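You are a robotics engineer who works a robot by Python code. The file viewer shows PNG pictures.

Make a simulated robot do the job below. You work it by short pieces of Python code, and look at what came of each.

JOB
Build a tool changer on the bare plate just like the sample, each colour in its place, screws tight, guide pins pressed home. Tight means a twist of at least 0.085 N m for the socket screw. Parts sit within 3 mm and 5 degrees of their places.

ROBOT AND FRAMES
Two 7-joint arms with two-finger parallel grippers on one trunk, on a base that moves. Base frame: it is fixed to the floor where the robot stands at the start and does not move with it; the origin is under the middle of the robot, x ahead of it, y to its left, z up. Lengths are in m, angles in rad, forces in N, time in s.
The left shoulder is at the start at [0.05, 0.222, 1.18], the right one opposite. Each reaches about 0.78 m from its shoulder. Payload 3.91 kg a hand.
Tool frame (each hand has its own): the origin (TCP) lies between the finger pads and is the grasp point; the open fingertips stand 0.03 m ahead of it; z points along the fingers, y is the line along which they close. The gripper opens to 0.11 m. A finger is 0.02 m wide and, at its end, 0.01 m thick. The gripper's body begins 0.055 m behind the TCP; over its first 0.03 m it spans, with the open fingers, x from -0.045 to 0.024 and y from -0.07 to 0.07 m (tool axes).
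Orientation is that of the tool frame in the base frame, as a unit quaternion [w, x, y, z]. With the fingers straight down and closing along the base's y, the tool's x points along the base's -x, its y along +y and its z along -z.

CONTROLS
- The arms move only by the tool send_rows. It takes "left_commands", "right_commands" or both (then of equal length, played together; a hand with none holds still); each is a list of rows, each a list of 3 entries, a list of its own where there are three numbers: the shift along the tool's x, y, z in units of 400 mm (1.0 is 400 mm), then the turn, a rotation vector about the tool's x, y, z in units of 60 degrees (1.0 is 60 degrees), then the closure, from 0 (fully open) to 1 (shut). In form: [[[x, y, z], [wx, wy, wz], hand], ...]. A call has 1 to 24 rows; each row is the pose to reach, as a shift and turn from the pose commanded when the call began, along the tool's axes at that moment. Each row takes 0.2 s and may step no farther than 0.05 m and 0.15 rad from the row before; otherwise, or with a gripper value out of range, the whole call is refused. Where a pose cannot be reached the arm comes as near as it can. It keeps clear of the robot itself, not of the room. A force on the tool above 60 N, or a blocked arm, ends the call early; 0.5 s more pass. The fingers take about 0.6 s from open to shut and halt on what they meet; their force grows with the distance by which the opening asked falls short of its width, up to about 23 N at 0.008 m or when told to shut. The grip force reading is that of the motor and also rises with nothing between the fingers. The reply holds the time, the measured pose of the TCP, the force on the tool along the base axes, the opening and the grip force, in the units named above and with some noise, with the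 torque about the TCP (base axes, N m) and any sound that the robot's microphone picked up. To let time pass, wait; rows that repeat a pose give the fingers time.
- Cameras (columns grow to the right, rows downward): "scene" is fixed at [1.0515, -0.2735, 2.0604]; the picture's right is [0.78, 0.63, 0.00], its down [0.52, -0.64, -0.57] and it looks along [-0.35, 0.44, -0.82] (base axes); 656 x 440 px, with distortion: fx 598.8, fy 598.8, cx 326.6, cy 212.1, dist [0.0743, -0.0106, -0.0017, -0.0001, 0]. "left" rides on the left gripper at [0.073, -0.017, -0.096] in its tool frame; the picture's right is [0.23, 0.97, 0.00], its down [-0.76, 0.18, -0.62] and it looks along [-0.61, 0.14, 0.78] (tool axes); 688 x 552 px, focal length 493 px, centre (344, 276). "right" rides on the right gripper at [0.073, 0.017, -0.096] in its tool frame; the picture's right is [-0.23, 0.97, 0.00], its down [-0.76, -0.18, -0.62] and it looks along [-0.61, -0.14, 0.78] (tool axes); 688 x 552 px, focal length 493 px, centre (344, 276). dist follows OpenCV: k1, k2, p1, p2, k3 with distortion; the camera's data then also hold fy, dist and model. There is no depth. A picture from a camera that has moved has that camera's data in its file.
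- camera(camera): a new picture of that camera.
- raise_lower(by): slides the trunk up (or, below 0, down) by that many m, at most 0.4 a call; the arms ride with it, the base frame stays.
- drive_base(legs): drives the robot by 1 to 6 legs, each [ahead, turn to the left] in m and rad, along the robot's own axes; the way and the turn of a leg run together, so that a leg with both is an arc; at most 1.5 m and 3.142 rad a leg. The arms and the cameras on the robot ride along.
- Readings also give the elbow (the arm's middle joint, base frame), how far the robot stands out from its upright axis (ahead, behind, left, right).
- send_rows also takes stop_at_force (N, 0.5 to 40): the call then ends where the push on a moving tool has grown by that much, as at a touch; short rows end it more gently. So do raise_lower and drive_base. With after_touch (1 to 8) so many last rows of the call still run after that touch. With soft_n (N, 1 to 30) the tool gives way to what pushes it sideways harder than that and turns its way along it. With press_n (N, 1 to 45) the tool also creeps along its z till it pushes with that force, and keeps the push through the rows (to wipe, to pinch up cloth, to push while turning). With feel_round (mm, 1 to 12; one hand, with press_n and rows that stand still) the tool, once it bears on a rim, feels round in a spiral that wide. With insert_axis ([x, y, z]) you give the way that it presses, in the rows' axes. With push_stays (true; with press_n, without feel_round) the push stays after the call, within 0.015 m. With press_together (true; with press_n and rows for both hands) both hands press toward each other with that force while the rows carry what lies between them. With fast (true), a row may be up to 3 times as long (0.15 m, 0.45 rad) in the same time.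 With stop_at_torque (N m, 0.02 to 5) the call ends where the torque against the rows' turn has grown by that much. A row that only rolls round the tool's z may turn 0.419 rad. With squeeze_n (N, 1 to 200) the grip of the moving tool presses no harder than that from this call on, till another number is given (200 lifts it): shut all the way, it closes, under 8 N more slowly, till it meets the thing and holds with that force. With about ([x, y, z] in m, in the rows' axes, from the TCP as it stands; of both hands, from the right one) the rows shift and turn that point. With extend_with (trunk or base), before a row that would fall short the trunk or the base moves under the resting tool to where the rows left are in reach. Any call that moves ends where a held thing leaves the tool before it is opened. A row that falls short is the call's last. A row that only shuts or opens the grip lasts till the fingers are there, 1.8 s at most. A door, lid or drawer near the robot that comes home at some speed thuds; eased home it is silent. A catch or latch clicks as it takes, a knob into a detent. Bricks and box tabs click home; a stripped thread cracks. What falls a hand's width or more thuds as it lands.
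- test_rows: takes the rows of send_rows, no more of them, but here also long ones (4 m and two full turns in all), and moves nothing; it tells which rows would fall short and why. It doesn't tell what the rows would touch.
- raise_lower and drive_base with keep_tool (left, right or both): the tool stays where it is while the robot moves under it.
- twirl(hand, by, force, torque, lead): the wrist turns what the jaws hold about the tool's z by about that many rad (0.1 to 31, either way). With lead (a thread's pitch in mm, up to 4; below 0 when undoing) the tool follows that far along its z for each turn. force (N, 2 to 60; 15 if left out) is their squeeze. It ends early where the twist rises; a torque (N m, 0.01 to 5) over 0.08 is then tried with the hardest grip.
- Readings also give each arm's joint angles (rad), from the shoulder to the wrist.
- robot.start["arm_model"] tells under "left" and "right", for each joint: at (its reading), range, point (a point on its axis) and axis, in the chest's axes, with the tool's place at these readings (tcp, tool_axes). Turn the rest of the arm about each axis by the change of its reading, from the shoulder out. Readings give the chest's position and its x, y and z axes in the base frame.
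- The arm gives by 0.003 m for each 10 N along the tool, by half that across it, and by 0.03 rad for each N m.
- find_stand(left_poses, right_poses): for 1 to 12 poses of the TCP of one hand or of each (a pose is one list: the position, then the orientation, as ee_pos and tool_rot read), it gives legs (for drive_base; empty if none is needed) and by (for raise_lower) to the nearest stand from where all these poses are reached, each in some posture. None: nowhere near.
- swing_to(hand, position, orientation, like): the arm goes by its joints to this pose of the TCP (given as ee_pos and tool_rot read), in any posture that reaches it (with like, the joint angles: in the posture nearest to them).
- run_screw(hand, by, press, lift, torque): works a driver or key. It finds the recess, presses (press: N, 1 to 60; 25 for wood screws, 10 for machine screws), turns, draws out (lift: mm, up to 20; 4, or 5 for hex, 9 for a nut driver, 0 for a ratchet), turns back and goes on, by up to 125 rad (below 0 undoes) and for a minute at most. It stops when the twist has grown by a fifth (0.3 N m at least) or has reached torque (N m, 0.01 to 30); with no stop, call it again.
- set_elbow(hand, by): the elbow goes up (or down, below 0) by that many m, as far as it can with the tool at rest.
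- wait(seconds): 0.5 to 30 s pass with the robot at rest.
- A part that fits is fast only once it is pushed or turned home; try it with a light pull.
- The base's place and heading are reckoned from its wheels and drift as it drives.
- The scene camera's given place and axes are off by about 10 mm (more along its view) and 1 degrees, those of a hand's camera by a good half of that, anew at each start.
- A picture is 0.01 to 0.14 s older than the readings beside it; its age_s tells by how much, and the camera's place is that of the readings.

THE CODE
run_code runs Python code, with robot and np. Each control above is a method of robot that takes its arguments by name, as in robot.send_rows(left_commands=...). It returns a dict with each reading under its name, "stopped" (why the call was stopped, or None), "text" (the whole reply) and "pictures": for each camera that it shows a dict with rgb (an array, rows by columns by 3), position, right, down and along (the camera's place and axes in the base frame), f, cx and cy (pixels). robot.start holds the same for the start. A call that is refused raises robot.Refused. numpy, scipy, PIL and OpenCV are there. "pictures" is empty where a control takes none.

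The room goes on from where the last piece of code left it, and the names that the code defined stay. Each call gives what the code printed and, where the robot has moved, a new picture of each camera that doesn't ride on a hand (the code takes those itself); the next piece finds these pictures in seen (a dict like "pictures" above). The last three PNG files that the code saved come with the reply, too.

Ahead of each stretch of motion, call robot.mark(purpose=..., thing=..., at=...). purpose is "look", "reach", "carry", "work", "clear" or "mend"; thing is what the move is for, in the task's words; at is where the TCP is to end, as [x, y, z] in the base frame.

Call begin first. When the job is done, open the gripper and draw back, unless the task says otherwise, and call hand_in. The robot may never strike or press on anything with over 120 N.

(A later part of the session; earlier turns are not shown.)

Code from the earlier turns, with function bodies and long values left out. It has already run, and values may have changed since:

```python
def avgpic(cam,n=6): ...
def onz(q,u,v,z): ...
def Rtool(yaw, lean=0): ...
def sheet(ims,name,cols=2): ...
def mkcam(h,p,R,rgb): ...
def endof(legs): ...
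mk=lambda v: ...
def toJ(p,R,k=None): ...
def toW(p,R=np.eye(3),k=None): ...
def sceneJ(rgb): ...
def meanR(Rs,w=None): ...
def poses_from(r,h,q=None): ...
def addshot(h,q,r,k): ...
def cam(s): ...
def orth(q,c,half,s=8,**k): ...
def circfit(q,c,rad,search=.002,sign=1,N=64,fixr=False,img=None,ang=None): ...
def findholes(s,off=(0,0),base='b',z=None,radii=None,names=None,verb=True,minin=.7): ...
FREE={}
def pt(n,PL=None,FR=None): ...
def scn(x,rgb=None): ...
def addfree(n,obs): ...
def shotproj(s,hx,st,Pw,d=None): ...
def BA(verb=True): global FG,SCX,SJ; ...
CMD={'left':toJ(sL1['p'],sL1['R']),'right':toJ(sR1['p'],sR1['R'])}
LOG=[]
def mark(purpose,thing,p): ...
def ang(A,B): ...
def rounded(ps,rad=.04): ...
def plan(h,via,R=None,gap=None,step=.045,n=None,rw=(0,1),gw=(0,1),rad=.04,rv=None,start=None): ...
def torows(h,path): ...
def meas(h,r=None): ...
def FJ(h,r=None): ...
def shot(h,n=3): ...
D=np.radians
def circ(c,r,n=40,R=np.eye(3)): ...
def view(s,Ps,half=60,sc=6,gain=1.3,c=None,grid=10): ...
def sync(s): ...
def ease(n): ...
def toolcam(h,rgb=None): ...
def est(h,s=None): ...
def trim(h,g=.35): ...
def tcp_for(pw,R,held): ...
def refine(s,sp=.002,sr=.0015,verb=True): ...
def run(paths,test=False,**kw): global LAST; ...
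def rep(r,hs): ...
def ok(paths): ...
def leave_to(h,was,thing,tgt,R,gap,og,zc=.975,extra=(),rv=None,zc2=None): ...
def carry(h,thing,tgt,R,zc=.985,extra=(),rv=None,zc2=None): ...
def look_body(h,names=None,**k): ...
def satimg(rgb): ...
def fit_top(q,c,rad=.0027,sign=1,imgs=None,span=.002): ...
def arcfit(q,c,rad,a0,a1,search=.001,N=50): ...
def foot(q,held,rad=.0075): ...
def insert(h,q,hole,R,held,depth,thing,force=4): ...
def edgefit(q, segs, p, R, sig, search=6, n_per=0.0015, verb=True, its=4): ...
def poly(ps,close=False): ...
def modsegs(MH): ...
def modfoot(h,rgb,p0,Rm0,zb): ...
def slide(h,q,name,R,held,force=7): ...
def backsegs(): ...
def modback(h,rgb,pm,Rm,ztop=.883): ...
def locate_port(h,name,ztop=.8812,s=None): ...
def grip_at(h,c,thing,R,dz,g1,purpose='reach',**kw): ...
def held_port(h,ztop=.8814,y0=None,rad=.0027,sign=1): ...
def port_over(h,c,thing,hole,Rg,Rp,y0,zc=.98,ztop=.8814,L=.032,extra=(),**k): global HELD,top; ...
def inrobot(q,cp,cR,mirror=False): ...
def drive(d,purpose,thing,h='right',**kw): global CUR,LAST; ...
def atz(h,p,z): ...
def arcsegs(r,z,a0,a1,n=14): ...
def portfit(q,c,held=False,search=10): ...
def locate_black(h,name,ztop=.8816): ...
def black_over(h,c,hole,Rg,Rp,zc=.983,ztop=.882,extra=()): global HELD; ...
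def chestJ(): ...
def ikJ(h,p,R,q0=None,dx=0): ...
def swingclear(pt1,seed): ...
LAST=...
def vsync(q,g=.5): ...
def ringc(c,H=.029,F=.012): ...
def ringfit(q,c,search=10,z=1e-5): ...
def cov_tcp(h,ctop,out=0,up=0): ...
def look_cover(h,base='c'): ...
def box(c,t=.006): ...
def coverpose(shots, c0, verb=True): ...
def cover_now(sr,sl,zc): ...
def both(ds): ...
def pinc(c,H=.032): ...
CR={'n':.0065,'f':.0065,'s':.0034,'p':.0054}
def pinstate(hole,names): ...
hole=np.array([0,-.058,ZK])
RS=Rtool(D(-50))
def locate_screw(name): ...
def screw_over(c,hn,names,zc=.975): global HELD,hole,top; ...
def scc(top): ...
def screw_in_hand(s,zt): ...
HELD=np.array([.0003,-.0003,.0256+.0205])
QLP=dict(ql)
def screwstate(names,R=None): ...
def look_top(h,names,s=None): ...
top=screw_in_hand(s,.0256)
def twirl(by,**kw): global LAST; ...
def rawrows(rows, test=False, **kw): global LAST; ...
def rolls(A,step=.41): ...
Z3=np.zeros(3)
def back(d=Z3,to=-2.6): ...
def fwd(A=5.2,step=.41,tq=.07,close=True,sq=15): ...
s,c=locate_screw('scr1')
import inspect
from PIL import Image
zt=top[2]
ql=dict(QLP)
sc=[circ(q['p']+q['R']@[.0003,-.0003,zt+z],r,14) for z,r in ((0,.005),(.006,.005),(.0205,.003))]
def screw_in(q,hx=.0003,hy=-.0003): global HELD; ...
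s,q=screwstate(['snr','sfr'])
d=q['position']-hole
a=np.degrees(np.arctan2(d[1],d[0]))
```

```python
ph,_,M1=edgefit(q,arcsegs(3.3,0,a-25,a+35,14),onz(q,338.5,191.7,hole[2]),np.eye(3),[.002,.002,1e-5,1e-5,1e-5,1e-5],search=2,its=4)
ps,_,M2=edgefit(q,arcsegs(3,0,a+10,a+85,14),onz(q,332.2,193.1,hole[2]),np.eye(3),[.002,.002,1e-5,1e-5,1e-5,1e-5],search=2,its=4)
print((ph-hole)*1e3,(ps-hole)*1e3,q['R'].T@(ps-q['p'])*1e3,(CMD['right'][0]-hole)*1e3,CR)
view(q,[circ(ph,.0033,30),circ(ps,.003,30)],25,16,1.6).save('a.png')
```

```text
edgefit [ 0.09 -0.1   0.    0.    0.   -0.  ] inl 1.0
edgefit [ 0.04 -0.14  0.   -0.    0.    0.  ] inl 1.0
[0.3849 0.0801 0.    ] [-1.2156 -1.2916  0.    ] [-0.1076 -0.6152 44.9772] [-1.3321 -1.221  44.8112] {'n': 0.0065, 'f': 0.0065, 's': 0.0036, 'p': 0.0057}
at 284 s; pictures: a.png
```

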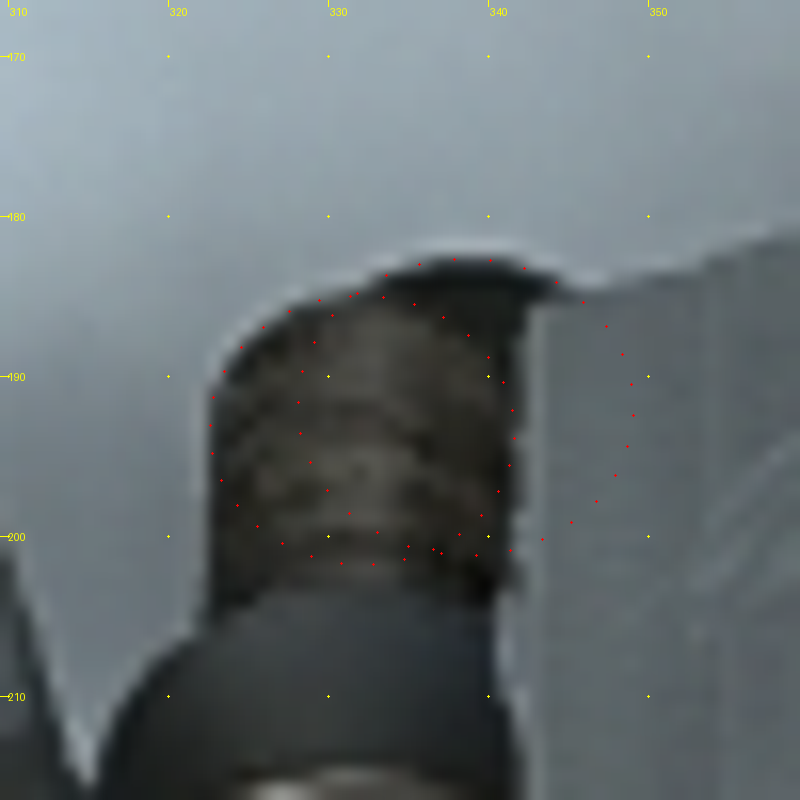

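```python
vsync(q);p0=CMD['right'][0].copy();Rc=CMD['right'][1]
pa=[(p0+np.array(d)*1e-3,RS,0) for d in ((1.2,.9,.7),(1.7,1.25,.7),(1.7,1.25,-.8),(1.7,1.35,-3),(1.7,1.5,-5.5),(1.7,1.5,-7.5),(1.7,1.5,-10),(1.7,1.5,-12))]
mark('mend','socket screw',pa[-1][0]);r=run({'right':pa},stop_at_force=4)
s,q=screwstate(['snr','sfr'])
```

```text
right t 286.2 p [-41.2  63.6 937.7] err [-0.1  0.9  4.6] [-5.  3.  2.] F [ 0.3 -0.8 -0.3] T [-0.06, -0.02, -0.02] gap 0.0086 22.5 q [ 1.58 -0.32 -1.73  1.46 -1.54  1.42 -0.48] trunk 0.069
  stopped: stopped in row 8 (right hand): the force on the tool changed by as much as was asked; the commanded pose now lies on the row's line, as far along as the tool got []
['dotf3']
fit [-0.33 -0.01 -0.32  0.01  0.05 -0.01] 0.0 vs cmd [-0.16  0.29 -0.3 ]
tips [1.44 0.74 6.48] yaw -49.9
at 286 s; pictures: scene, a.png
```

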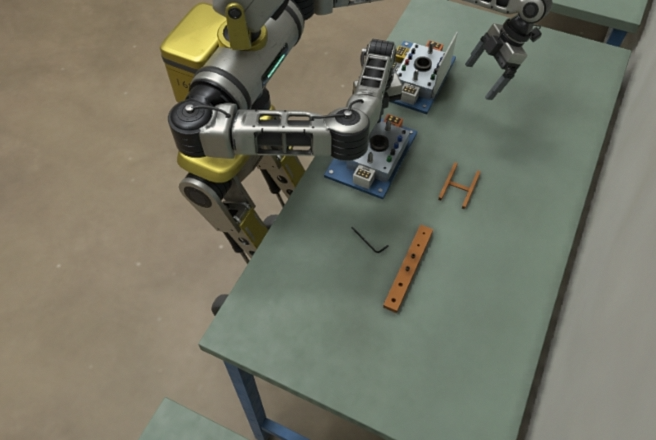

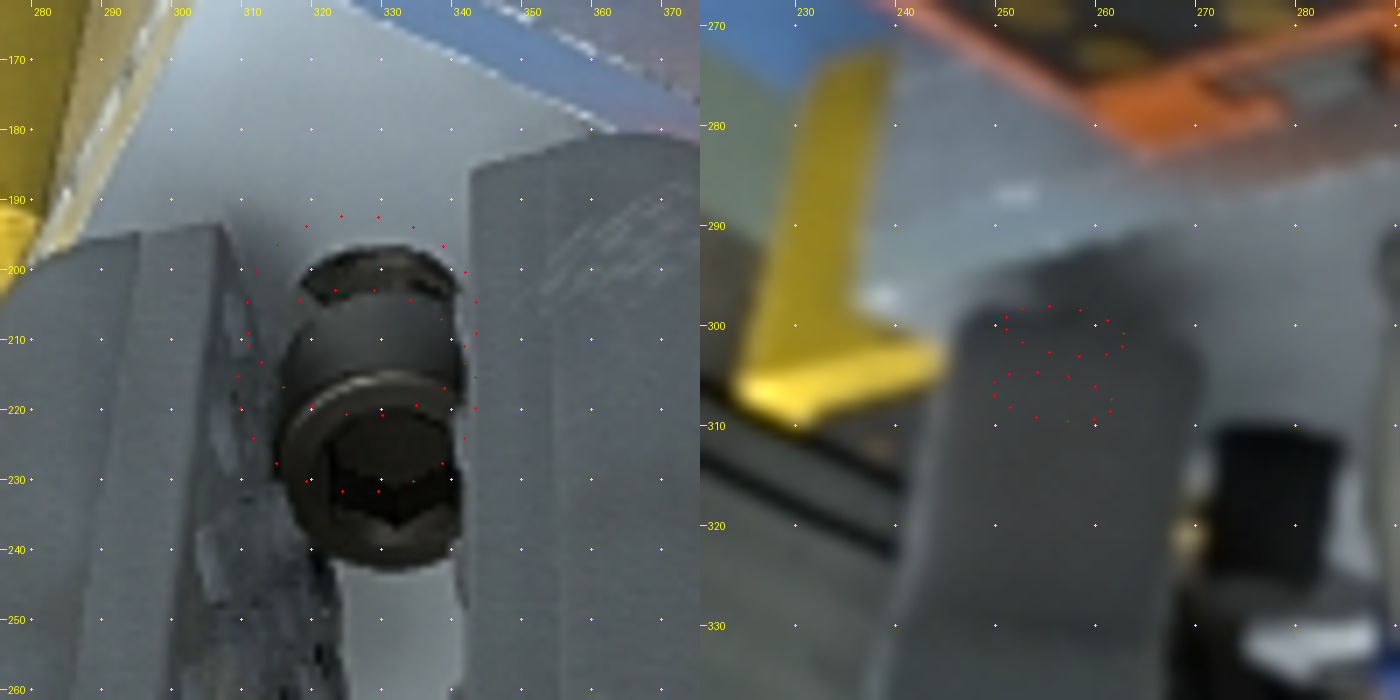

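```python
for L,cm,k in LOG[-26:]:
    p,R=meas('right',L);print(L['time'],(p*1e3).round(1),FJ('right',L).round(1),L['right_wrist_torque'],L['right_finger_gap'],round(L['right_joint angles'][6],2),(toJ(*cm['right'])[0]*1e3).round(1),str(L['stopped'])[:50])
```

```text
217.7 [ 187.8 -177.1  916. ] [ 0.6 -0.4 -0.1] [-0.01, -0.01, 0.0] 0.0277 -1.27 [ 190.1 -175.1  915. ] None
219.2 [ 189.9 -175.3  897.9] [-0.8  0.1  0. ] [-0.01, -0.01, -0.01] 0.0088 -1.29 [ 191.2 -176.1  897.3] None
221.7 [ 41.4  61.9 948.7] [ 0.2 -0.  -0.6] [0.01, 0.03, 0.0] 0.0087 -0.76 [ 42.   61.3 949.7] None
223.5 [ 40.5  60.9 934.8] [-0.3  0.7  1.4] [0.02, 0.02, 0.0] 0.0087 -0.76 [ 42.4  62.  933.8] None
232.8 [ 41.3  62.7 935.8] [-0.2  0.9 -0.3] [0.0, 0.01, 0.0] 0.013 -2.6 [ 40.7  62.4 935.1] None
236.4 [ 41.9  62.5 933.8] [ 1.1 -3.1  0.5] [-0.08, -0.05, -0.01] 0.009 2.6 [ 41.1  62.6 934.3] None
239.9 [ 40.7  62.1 933.2] [-0.1  0.2  0. ] [0.01, -0.04, -0.01] 0.013 -2.61 [ 41.1  62.6 934.3] None
243.5 [ 39.9  63.6 933.2] [ 1.5 -0.3 -0.6] [0.0, 0.01, 0.05] 0.0092 2.59 [ 41.1  62.6 933.4] None
246.9 [ 39.9  63.3 933.7] [0.2 0.8 0.2] [-0.01, 0.02, -0.01] 0.0132 -2.6 [ 41.1  62.6 933.4] None
250.5 [ 40.1  63.2 932.8] [ 2.1 -1.6 -0.3] [0.0, -0.12, 0.01] 0.0091 2.61 [ 41.1  62.6 932.6] None
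253.9 [ 41.5  62.8 931.8] [ 0.7  0.3 -0.1] [-0.01, 0.01, 0.0] 0.0131 -2.6 [ 41.3  62.6 932.2] None
259.9 [ 41.5  62.5 931.7] [ 0.6 -1.4  1.7] [-0.02, -0.04, 0.0] 0.009 2.6 [ 41.3  62.6 931.4] None
263.3 [ 40.2  63.  932.1] [-0.7 -0.4  3.9] [-0.05, -0.04, -0.04] 0.0131 -2.6 [ 41.3  62.6 931.4] None
266.7 [ 40.4  63.1 932.1] [-0.9  0.1 -0.2] [-0.04, -0.01, -0.01] 0.009 -1.27 [ 41.3  62.6 930.8] stopped in row 10 (right hand): the torque grew by
267.7 [ 40.8  63.  932.4] [-1.3 -1.1 -0.9] [-0.07, 0.07, 0.03] 0.009 -1.27 [ 41.2  62.7 932.7] None
268.4 [ 41.7  62.8 931.7] [ 0.3 -0.9 -0.4] [-0.01, -0.01, 0.09] 0.0092 -1.16 [ 41.2  62.7 932.7] None
269.1 [ 41.7  62.8 931.7] [-0.4 -0.4 -0.4] [-0.03, 0.03, 0.08] 0.0092 -1.04 [ 41.2  62.7 932.7] None
269.8 [ 41.3  63.  931.7] [-1.3  0.1 -0.1] [0.0, 0.02, 0.03] 0.0092 -0.91 [ 41.2  62.7 932.7] None
270.5 [ 41.1  63.  932. ] [2.2 0.9 0.6] [0.05, -0.01, 0.01] 0.0091 -0.79 [ 41.2  62.7 932.7] None
274.0 [ 41.7  62.8 933.7] [-0.2 -0.2 -0.1] [-0.01, 0.02, 0.06] 0.0091 0.0 [ 41.2  62.7 932.7] None
275.4 [ 41.7  63.4 933. ] [-0.5 -0.4  0. ] [0.0, 0.0, -0.01] 0.0177 0.01 [ 42.2  62.8 932.7] None
278.1 [ 187.8 -211.5  915.9] [ 0.1  0.8 -0.9] [-0.01, 0.0, -0.02] 0.0267 -1.31 [ 190.2 -211.3  915. ] None
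279.6 [ 189.7 -211.4  897.3] [-0.5  0.5 -0.4] [-0.02, 0.02, -0.02] 0.0086 -1.32 [ 191.4 -211.8  897.3] None
282.8 [-43.   61.6 949.7] [-0.4 -0.7  0.2] [0.01, 0.06, 0.0] 0.0086 -0.46 [-42.   61.3 949.4] None
284.1 [-42.7  61.4 944.9] [-0.3 -0.7  0. ] [-0.02, -0.02, -0.01] 0.0086 -0.46 [-42.2  62.4 933.4] stopped in row 4 (right hand): the force on the to
286.2 [-41.2  63.6 937.7] [ 0.3 -0.8 -0.3] [-0.06, -0.02, -0.02] 0.0086 -0.48 [-41.2  62.7 933.1] stopped in row 8 (right hand): the force on the to
at 286 s; pictures: none, as the robot has not moved
```

```python
vsync(q);p0=CMD['right'][0].copy();print(p0*1e3)
pa=[(p0+np.array(d)*1e-3,RS,0) for d in ((-.6,-.5,-.3),(-.7,-.55,-1.6),(-.7,-.55,-2.8),(-.7,-.55,-3.6))]
mark('carry','socket screw',pa[-1][0]);r=run({'right':pa},stop_at_force=5)
s,q=screwstate(['snr','sfr'])
```

```text
[-40.2638  63.071  936.6361]
right t 287.9 p [-41.4  61.4 933.7] err [-0.5 -1.1  0.7] [-3. -1.  0.] F [-0.7 -4.9  0.3] T [-0.07, 0.03, 0.0] gap 0.0086 23.0 q [ 1.57 -0.32 -1.73  1.47 -1.55  1.41 -0.47] trunk 0.069
  stopped: stopped in row 4 (right hand): the force on the tool changed by as much as was asked; the commanded pose now lies on the row's line, as far along as the tool got []
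['dotf3']
fit [ 0.31  0.5  -0.1   0.02  0.    0.07] 0.11 vs cmd [ 0.6   0.43 -0.28]
tips [ 0.54 -0.72  2.68] yaw -49.9
at 288 s; pictures: scene, a.png
```

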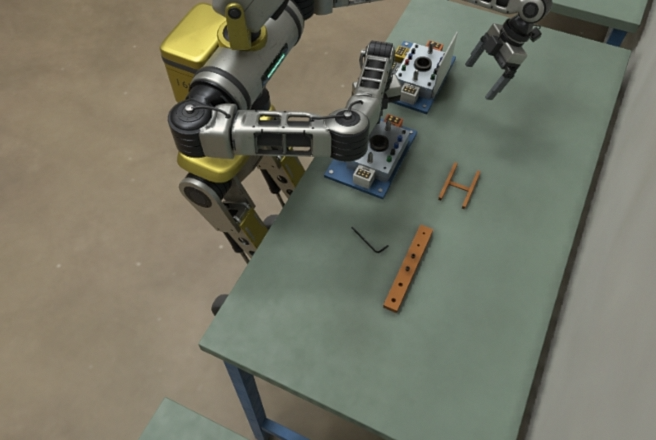

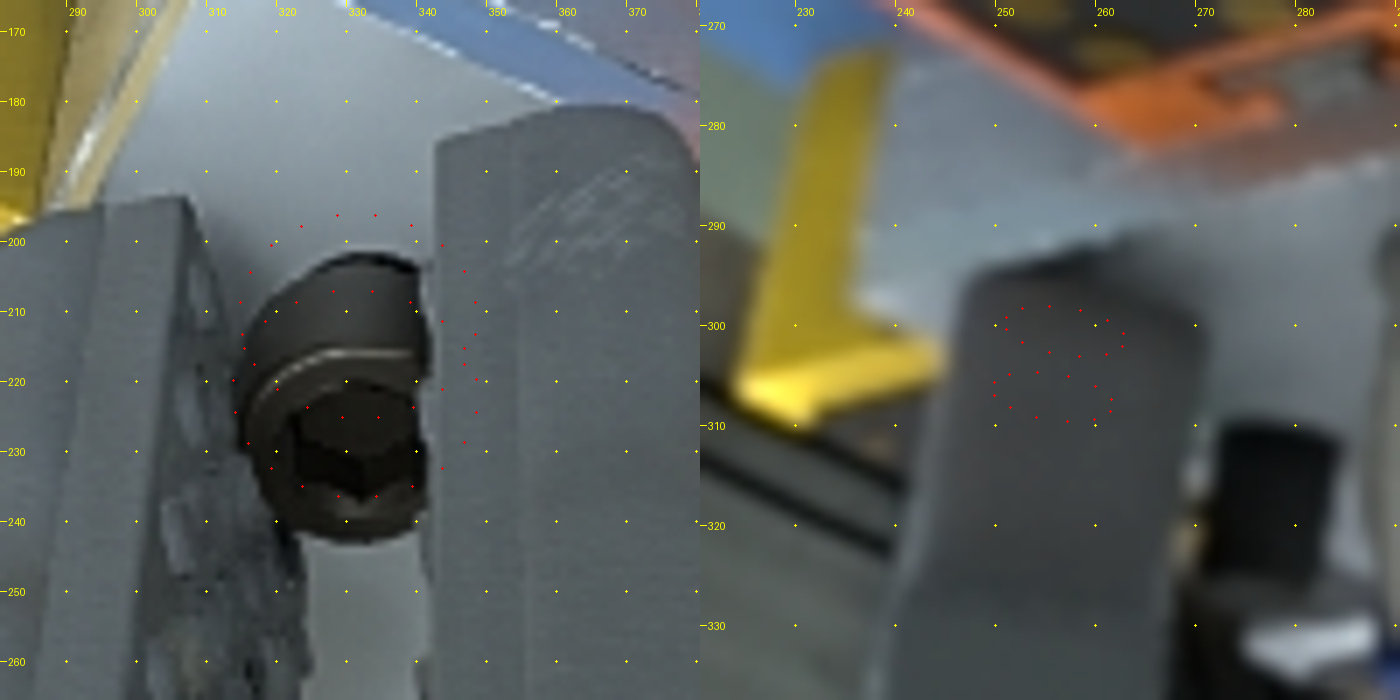

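```python
CMD['right']=(np.array([-.04096,.0625,CMD['right'][0][2]]),RS)
mark('work','socket screw',CMD['right'][0])
def fwd(A=5.2,step=.41,tq=.07,close=True,sq=15,d=Z3):
    rows=([(Z3,0,0)] if close else [])+[(np.array(d)*min(1,a/.8)+[0,0,-a/2/np.pi*.001],a,0) for a in rolls(A,step)];return rawrows(rows,stop_at_torque=tq,squeeze_n=sq)
r=fwd(2.6-LAST['right_joint angles'][6],close=False,d=[0,-.0007,0])
s,q=screwstate(['snr','sfr']);Image.fromarray(q['rgb']).save('b.png')
```

```text
right t 290.2 p [-42.4  61.2 933.7] err [-1.4 -0.6  1.1] [ 8.  7. -3.] F [-3.9  3.2  0.2] T [0.07, 0.13, 0.03] gap 0.0086 14.1 q [ 1.6  -0.32 -1.76  1.48 -1.52  1.37  2.6 ] trunk 0.069
['tipl', 'dotn2']
fit [ 1.17 -0.19 -0.28  0.09 -0.36  0.79] 0.99 vs cmd [-1.04 -0.13  0.22]
tips [0.03 0.08 2.69] yaw 134.0
at 290 s; pictures: scene, a.png, b.png
```

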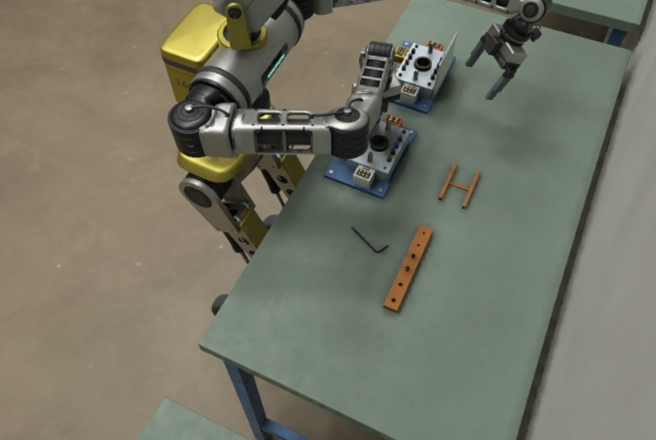

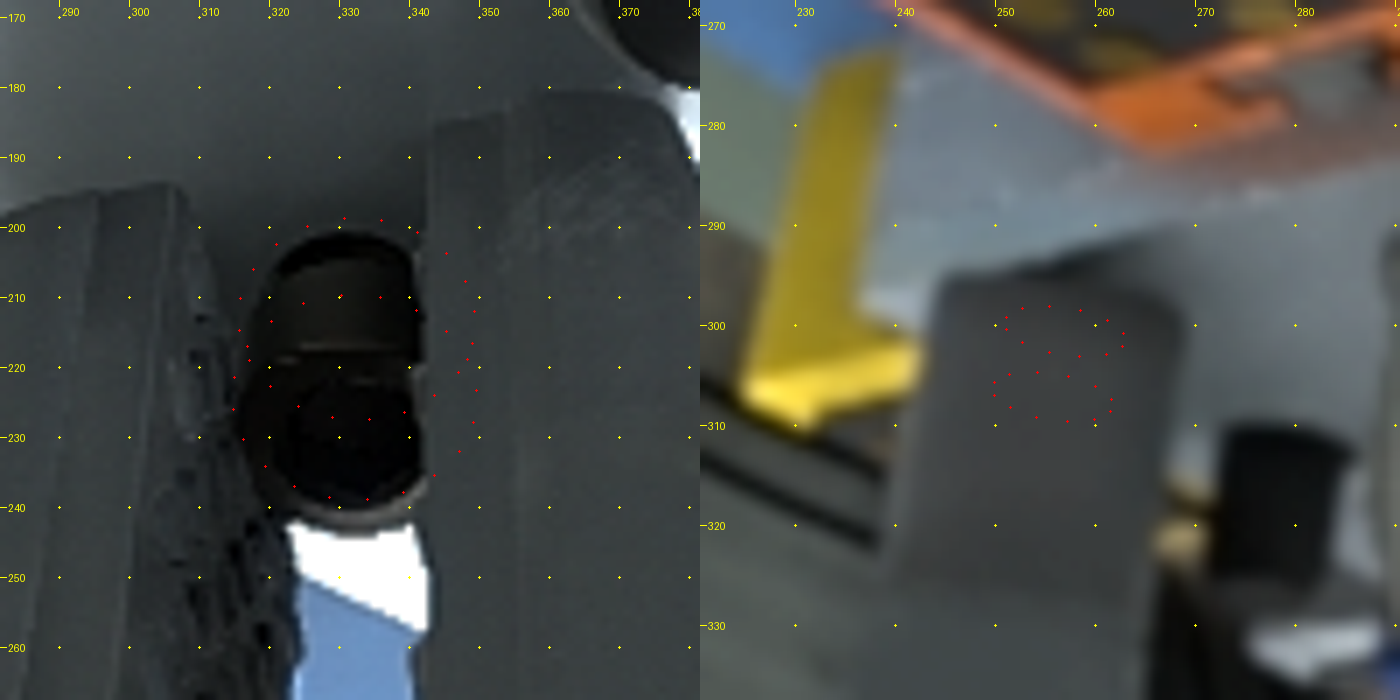

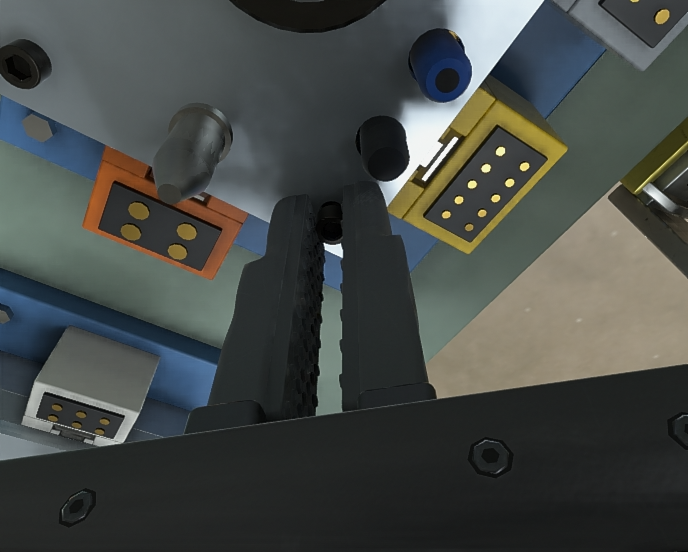

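```python
back([-.0005,.0002,.001],to=-2.75);r=fwd(5.5)
if not r['stopped']:
    back([0,0,.0008],to=-2.75);r=fwd(5.5)
s,q=screwstate(['snr','sfr'])
```

```text
right t 294.6 p [-42.6  61.9 934.2] err [-1.2 -0.1  0.6] [ 1. -2.  4.] F [ 0.  -1.3 -0.5] T [0.02, -0.02, 0.0] gap 0.0131 0.1 q [ 1.57 -0.31 -1.73  1.48 -1.56  1.41 -2.75] trunk 0.069
right t 298.6 p [-43.9  62.3 932.9] err [-2.4  0.3  0.1] [ 6.  1. -7.] F [-0.8  3.1  0.5] T [0.08, 0.07, 0.01] gap 0.0088 15.8 q [ 1.6  -0.31 -1.75  1.48 -1.53  1.38  2.76] trunk 0.069
right t 302.2 p [-42.1  61.7 934.1] err [-0.6 -0.3  0.5] [ 3. -1.  1.] F [ 0.7 -0.7  0. ] T [0.0, 0.02, -0.02] gap 0.013 0.0 q [ 1.57 -0.31 -1.73  1.48 -1.56  1.41 -2.76] trunk 0.069
right t 306.1 p [-43.2  62.3 934.3] err [-1.7  0.3  1.6] [-1. -2. -0.] F [-0.2  0.   0.2] T [-0.02, 0.04, -0.01] gap 0.0084 13.8 q [ 1.61 -0.32 -1.76  1.48 -1.52  1.38  2.74] trunk 0.069
['tipl', 'dotn2']
fit [ 1.66 -0.66 -0.38  0.05 -0.32  0.75] 0.87 vs cmd [-0.45 -0.59  0.55]
tips [ 0.36 -0.44  3.07] yaw 126.0
at 306 s; pictures: scene, a.png
```

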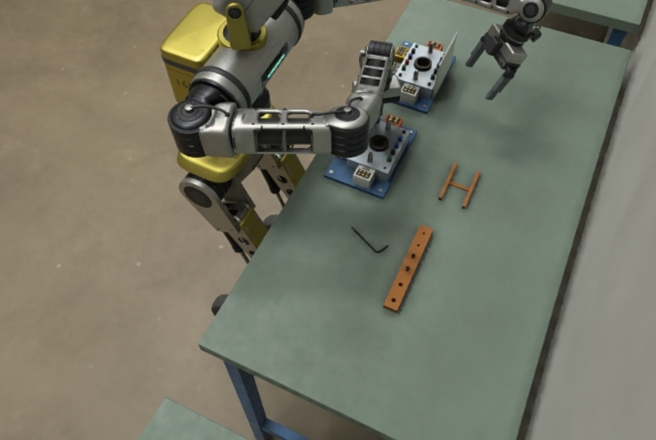

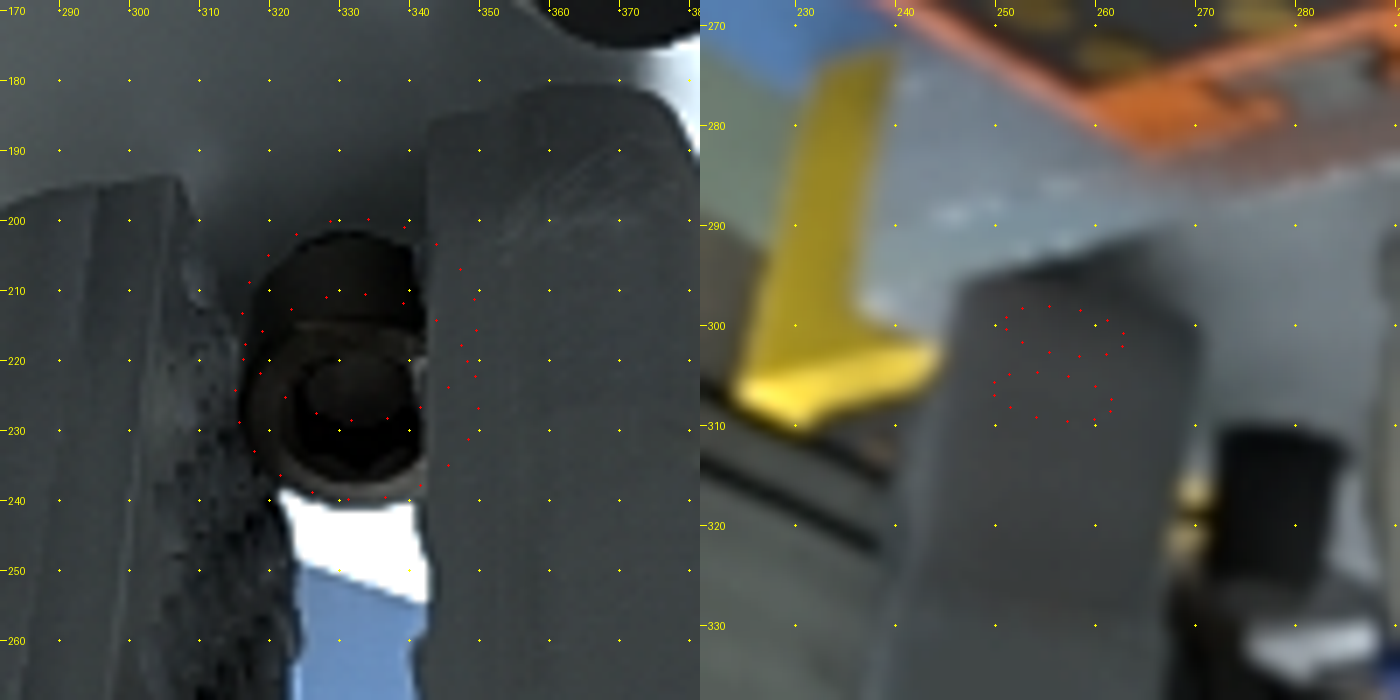

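```python
back([0,0,.0006],to=-2.75);r=fwd(5.5)
if not r['stopped']:
    back([0,0,.0007],to=-2.75);r=fwd(5.5)
s,q=screwstate(['snr','sfr'])
```

```text
right t 309.7 p [-42.9  61.9 934.4] err [-1.5 -0.1  1.1] [ 4. -2.  0.] F [ 0.2 -0.6 -0.5] T [0.0, 0.01, -0.04] gap 0.0127 0.1 q [ 1.57 -0.31 -1.73  1.48 -1.56  1.41 -2.75] trunk 0.069
right t 313.6 p [-42.8  61.3 931.5] err [-1.3 -0.7 -0.9] [2. 3. 0.] F [-1.   0.6 -0.4] T [0.03, 0.02, 0.01] gap 0.0087 13.8 q [ 1.61 -0.32 -1.76  1.48 -1.51  1.36  2.74] trunk 0.069
right t 317.2 p [-43.8  61.3 934.2] err [-2.3 -0.7  1.1] [5. 3. 2.] F [-1.5  0.1  0.3] T [0.01, 0.02, -0.04] gap 0.0128 0.1 q [ 1.57 -0.31 -1.73  1.48 -1.55  1.41 -2.75] trunk 0.069
right t 321.5 p [-42.8  61.9 933.2] err [-1.4 -0.1  1. ] [ 7. -0. -5.] F [-0.5  3.2  1.3] T [0.04, 0.04, -0.01] gap 0.0086 13.8 q [ 1.6  -0.31 -1.75  1.48 -1.53  1.37  2.76] trunk 0.069
['tipl', 'dotn2']
fit [ 1.13 -1.13  0.32  0.02 -0.39  0.87] 1.19 vs cmd [-0.28 -0.78  0.42]
tips [ 0.55 -0.41  2.49] yaw 125.2
at 321 s; pictures: scene, a.png
```

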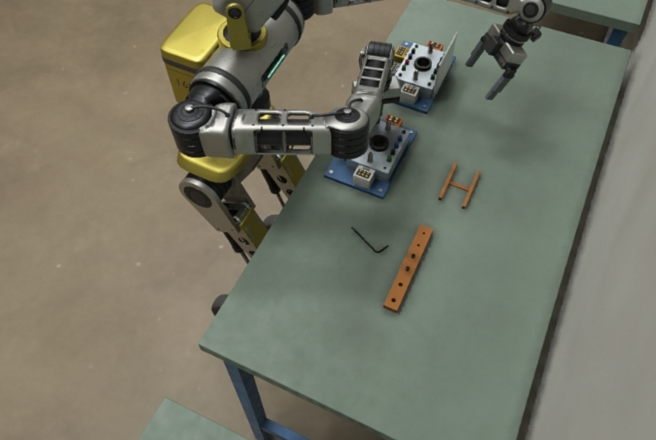

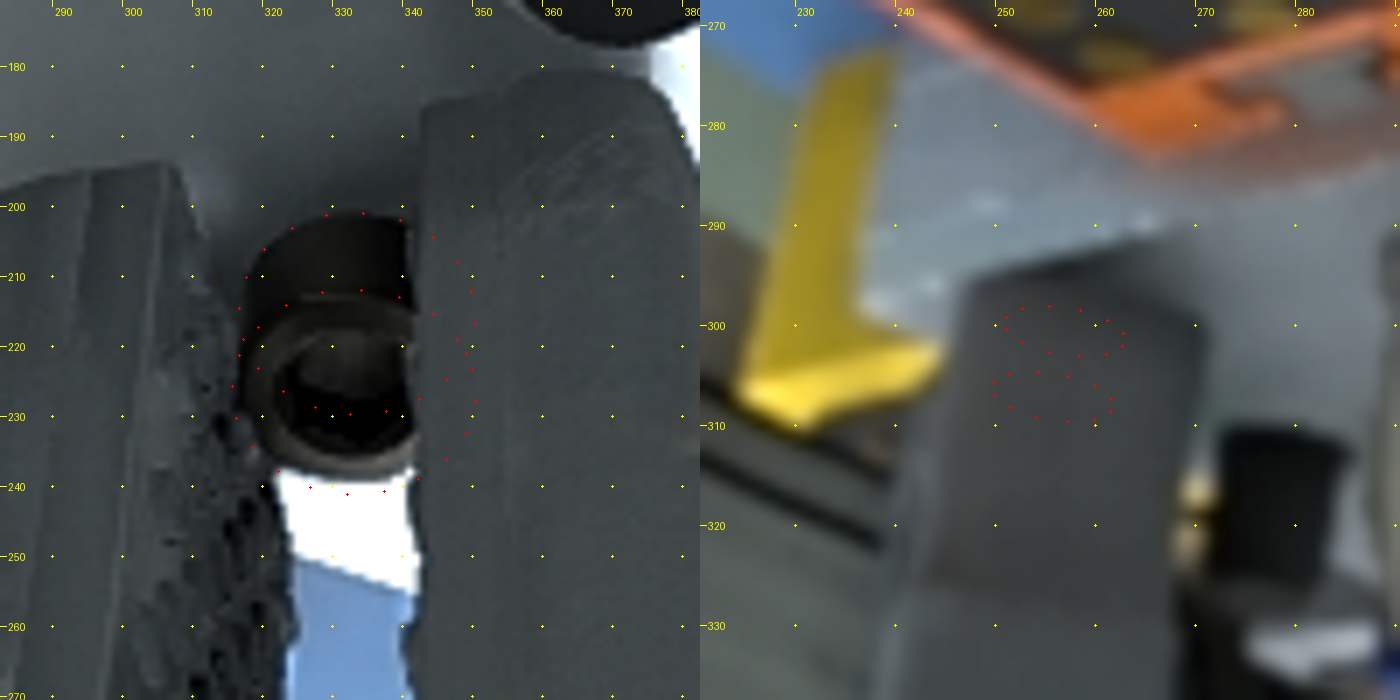

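```python
RS2=Rtool(D(-140))
def yawof(R): return np.arctan2(-R[1,0],-R[0,0])
tgt=np.r_[FREE['scr2'][:2]+[.001,-.0005],.915]
robot_sq=dict(squeeze_n=200)
r=leave_to('right','socket screw','socket screw',tgt,RS2,.026,.0135,zc=.985,zc2=.965)
s,c=locate_screw('scr2');Image.fromarray(s['rgb']).save('b.png');SK1=s
```

```text
every row is in reach
right t 322.0 p [-42.1  61.3 932.9] err [-0.6 -0.7  0.7] [-1. -4.  2.] F [0.  0.2 0.3] T [0.02, -0.01, 0.0] gap 0.0136 0.1 q [ 1.6  -0.32 -1.76  1.48 -1.53  1.38  2.76] trunk 0.069
right t 326.2 p [ 189.  -248.8  915.3] err [-2.1 -1.   0.3] [-1. -4. -1.] F [0.6 0.4 0.3] T [-0.01, 0.0, 0.02] gap 0.0239 0.0 q [ 1.52  0.51 -1.72  1.4  -1.58  1.39  0.21] trunk 0.069
edgefit [-1.1   0.91 -0.   -0.    0.    0.  ] inl 0.46
[ 0.189  -0.2464  0.872 ] [ -1.039    1.8564 -43.1812]
at 326 s; pictures: scene, a.png, b.png
```

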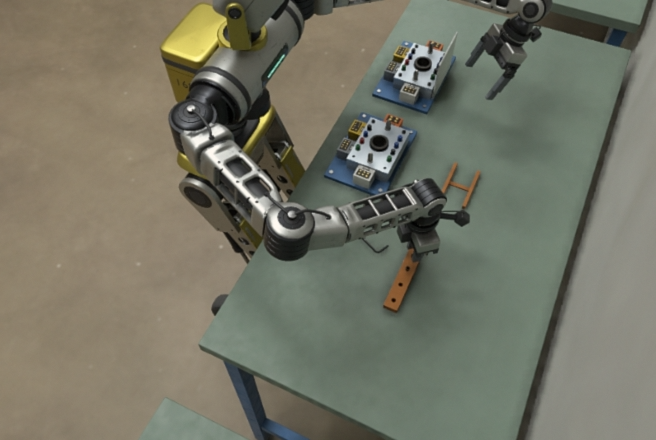

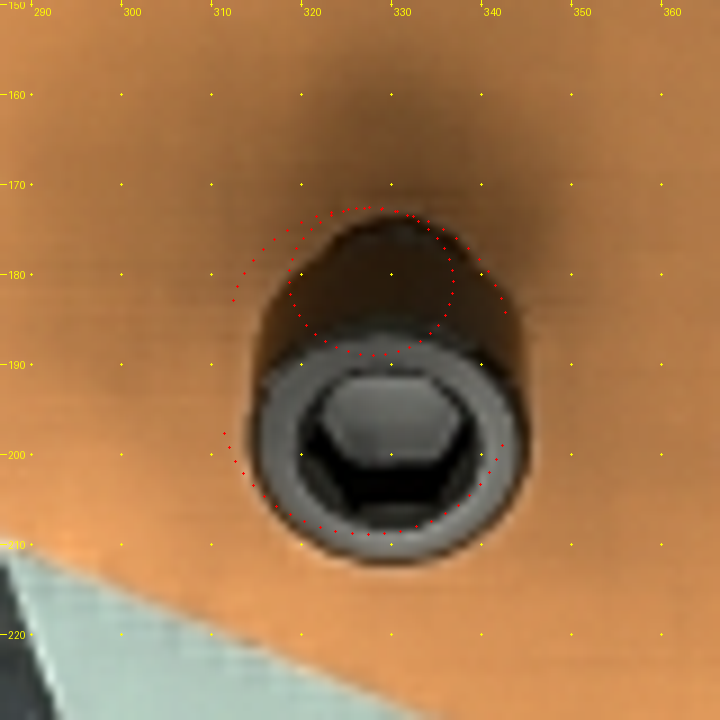

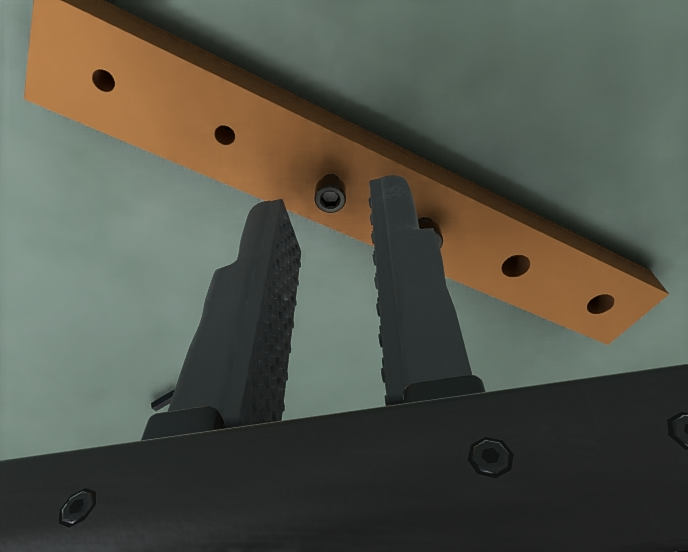

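```python
q=mkcam('right',*CMD['right'],s['rgb'])
def head_fit(q,c0,search=2.5):
    d=q['position']-c0;a=np.degrees(np.arctan2(d[1],d[0]));q2=dict(q);g=q['rgb'].astype(float);q2['rgb']=np.repeat((g[...,0]-g[...,2])[...,None],3,2)
    p,_,M=edgefit(q2,arcsegs(5,-6,a-85,a-50,8)+arcsegs(5,-6,a+50,a+85,8)+arcsegs(5,-.6,a+95,a+265,24),c0,np.eye(3),[.005,.005,1e-5,1e-5,1e-5,1e-5],search=search,its=6)
    print(p,(p-q['p'])*1e3);view(q,[M,circ(p,.0044,24)],30,12,1.6).save('a.png');return p
c=head_fit(q,onz(q,329.8,198.8,.872))
```

```text
edgefit [-0.28 -0.1  -0.   -0.    0.   -0.  ] inl 0.82
[ 0.1882 -0.2477  0.872 ] [ -1.7895   0.5394 -43.1812]
at 326 s; pictures: a.png
```

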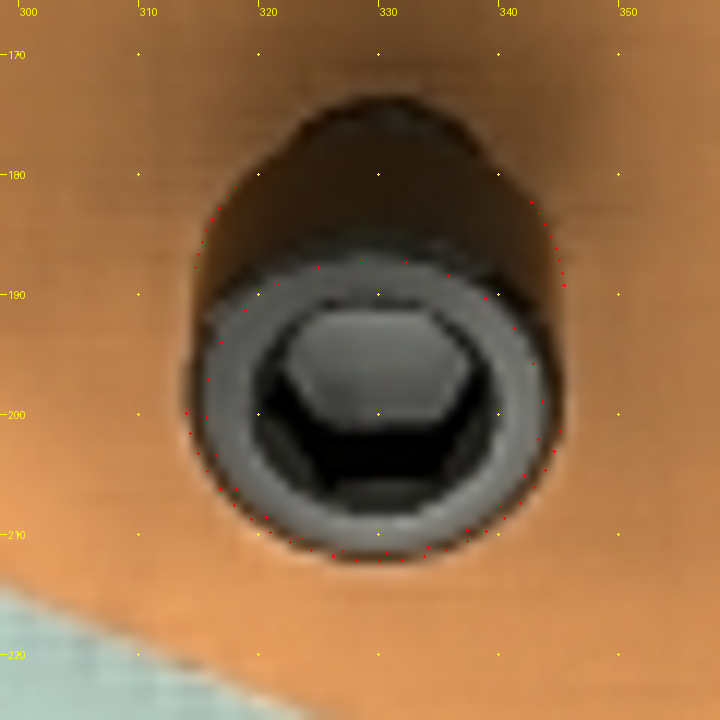

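```python
def screw_over(c,hn,names,zc=.985,Rg=None):
    global HELD,top,hole
    r=grip_at('right',c,'socket screw',Rg,.0253,.019,squeeze_n=200);assert abs(LAST['right_finger_gap']-.009)<.0015
    zt=CMD['right'][0][2]-.872;top=np.array([0,0,zt]);HELD=np.array([0,-.0005,zt+.020]);hole=pt('b:'+hn)+[0,0,.006]
    r=carry('right','socket screw',tcp_for(hole+[0,-.0004,.005],RS,HELD),RS,zc=zc)
    s,q=look_top('right',names);return s,q
s,q=screw_over(c,'snr',['sfr'],zc=.992,Rg=RS2)
zt=top[2];print(zt)
sc=[circ(q['p']+q['R']@[0,-.0005,zt+z],r,14) for z,r in ((0,.005),(.006,.005),(.020,.003))]
view(q,[circ(hole,.0036,20)]+sc,45,11,1.5).save('a.png');Image.fromarray(q['rgb']).save('b.png')
print(((q['p']+q['R']@HELD-hole)*1e3).round(2))
```

```text
right t 327.6 p [ 188.1 -246.6  897.4] err [-0.1  1.1  0.1] [-1. -4. -1.] F [0.  0.  0.1] T [-0.02, 0.01, 0.0] gap 0.0092 23.4 q [ 1.49  0.5  -1.73  1.38 -1.61  1.36  0.21] trunk 0.069
every row is in reach
right t 331.9 p [-42.2 -62.  951.1] err [-0.6  0.1  0.7] [ 0. -0.  0.] F [ 0.3 -0.3  0.5] T [-0.02, 0.01, 0.01] gap 0.0092 22.8 q [ 1.59  0.1  -1.7   1.97 -1.6   1.45 -0.39] trunk 0.069
['k:sfr', 'dotn0', 'dotn1', 'dotf0']
fit [ 0.38  0.55  0.1  -0.09 -0.03  0.61] 0.85 vs cmd [-0.19  0.42  0.61]
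0.025288383175165352
[-0.28  0.07  5.61]
at 332 s; pictures: scene, a.png, b.png
```

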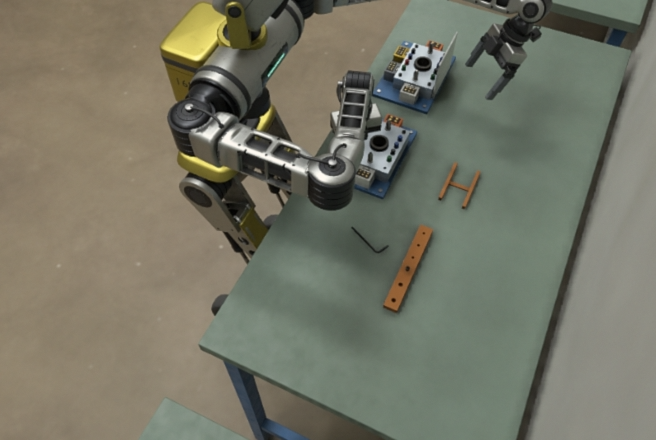

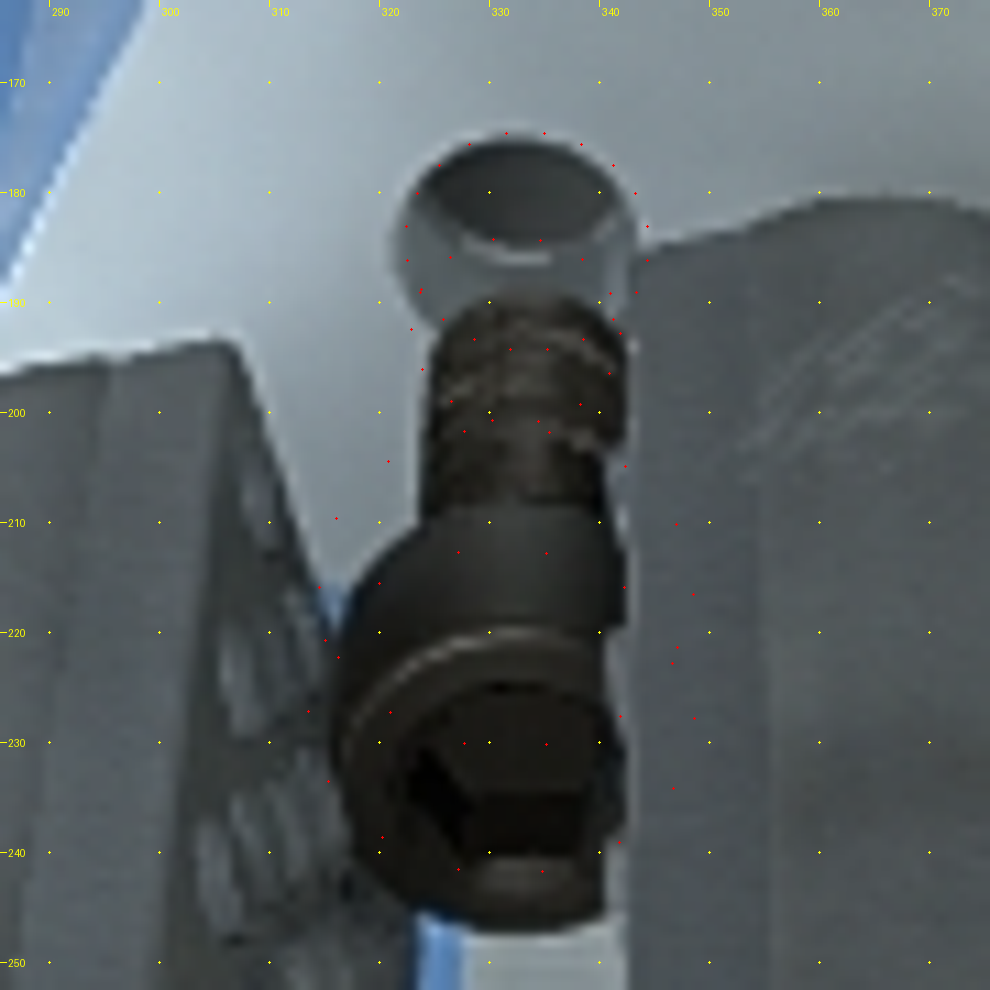

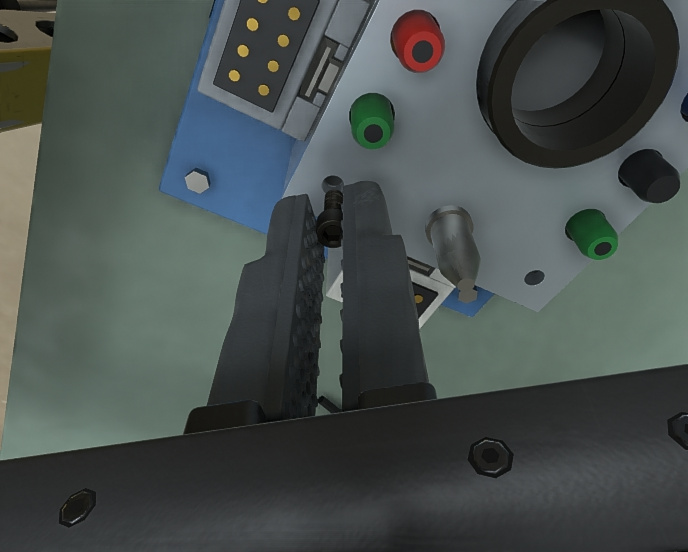

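```python
def screw_vs_hole(s,q,uv):
    tc=toolcam('right',s['rgb']);zt=top[2]
    p0=onz(tc,*uv,zt+.020)
    segs=arcsegs(3,20,-40,13-88,12)+arcsegs(3,20,-40,50,14)+arcsegs(5,6,-30,-60,8)+arcsegs(5,.6,180,225,10)+poly([(.67,-2.92,z) for z in np.linspace(12,19,8)])
    p,_,M=edgefit(tc,segs,p0-[0,0,.02],np.eye(3),[.003,.003,1e-5,1e-5,1e-5,1e-5],search=2.5)
    d=q['position']-hole;a=np.degrees(np.arctan2(d[1],d[0]))
    ph,_,M1=edgefit(q,arcsegs(3.6,0,a-90,a+90,30),hole,np.eye(3),[.002,.002,1e-5,1e-5,1e-5,1e-5],search=3,its=4)
    tip=q['p']+q['R']@(p+[0,0,.02]);print('in hand',p*1e3,'cover hole',(ph-hole)*1e3,'tip',(tip-hole)*1e3)
    ql=dict(QLP);ql['rgb']=avgpic('left',8)['rgb']
    sheet([view(q,[M1,M@q['R'].T+q['p']],45,8,1.5),view(ql,[circ(ph,.0036,12),circ(tip,.003,12)],24,15,1.4)],'a.png');return p+[0,0,.02],ph
hd,ph=screw_vs_hole(s,q,(333.8,197.5))
```

```text
edgefit [-0.36 -0.18 -0.    0.    0.    0.  ] inl 0.61
edgefit [-0.19 -0.31  0.   -0.    0.   -0.  ] inl 0.97
in hand [-2.1553 -0.6724 25.288 ] cover hole [-0.1856 -0.3074  0.    ] tip [ 0.979  -1.6939  5.6093]
at 332 s; pictures: a.png
```

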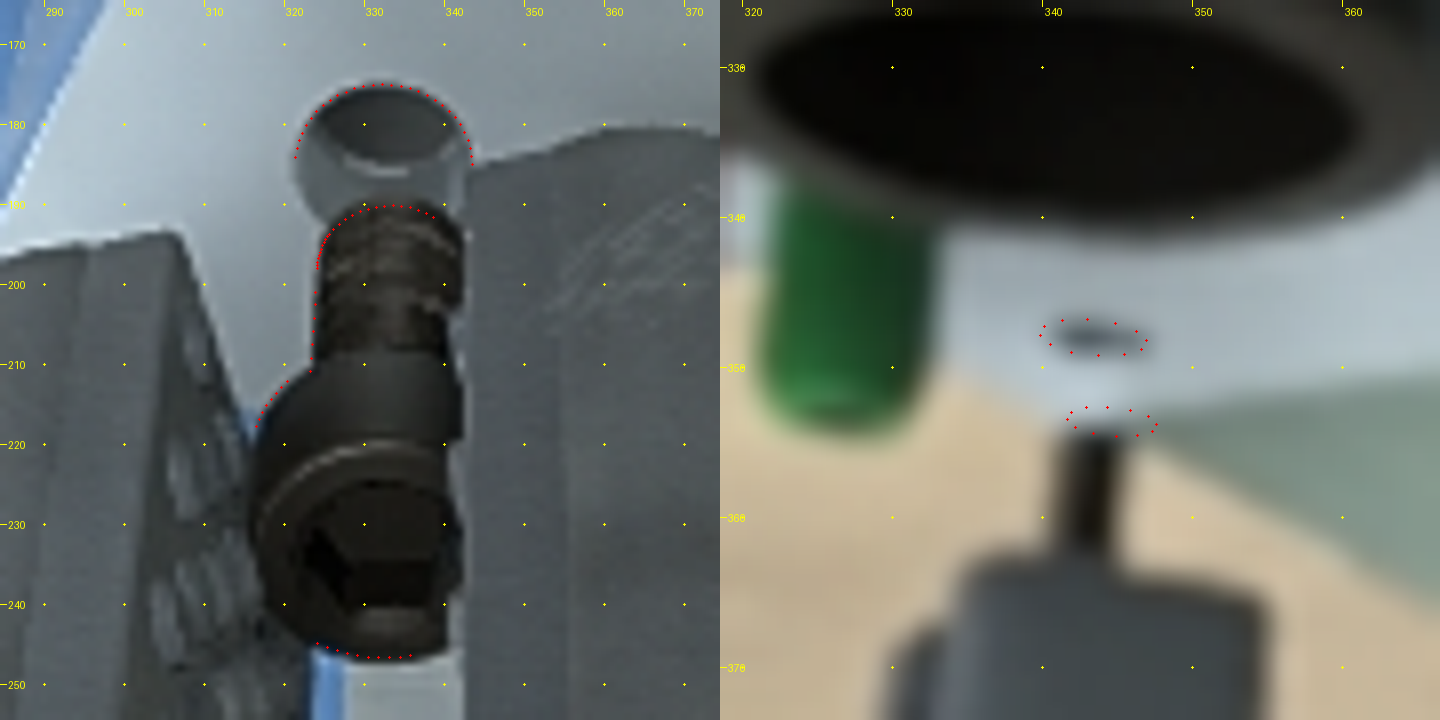

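```python
def screw_in(q,held,aim,zend=-11):
    global HELD
    vsync(q);HELD=np.array(held)*1e-3;aim=np.array(aim,float)
    pa=[(tcp_for(hole+np.r_[aim*k,z]*1e-3,RS,HELD),RS,0) for k,z in ((1,4),(1,1.5),(1,-1),(.7,-3.5),(.4,-5.5),(.3,-7.5),(.3,-9.5),(.3,zend))]
    mark('carry','socket screw',pa[-1][0]);r=run({'right':pa},stop_at_force=4)
    if r['stopped']: CMD['right']=(np.r_[pa[-1][0][:2],CMD['right'][0][2]],RS)
    return r
r=screw_in(q,(-1.4,-.5,44.2),(-.15,-.2))
s,q=screwstate(['sfr'])
```

```text
right t 333.8 p [-43.3 -62.  932.9] err [-0.7 -1.3 -0.5] [-1.  3.  0.] F [-0.2 -1.1 -0.5] T [-0.06, -0.01, 0.02] gap 0.0092 23.3 q [ 1.56  0.1  -1.74  1.96 -1.64  1.42 -0.39] trunk 0.069
['k:sfr', 'dotn0', 'dotn1', 'dotf0']
fit [ 0.4  -0.03  0.3  -0.25 -0.08  0.33] 0.95 vs cmd [ 0.31 -0.93 -0.51]
tips [-0.57  0.22  2.69] yaw -49.9
at 334 s; pictures: scene, a.png
```

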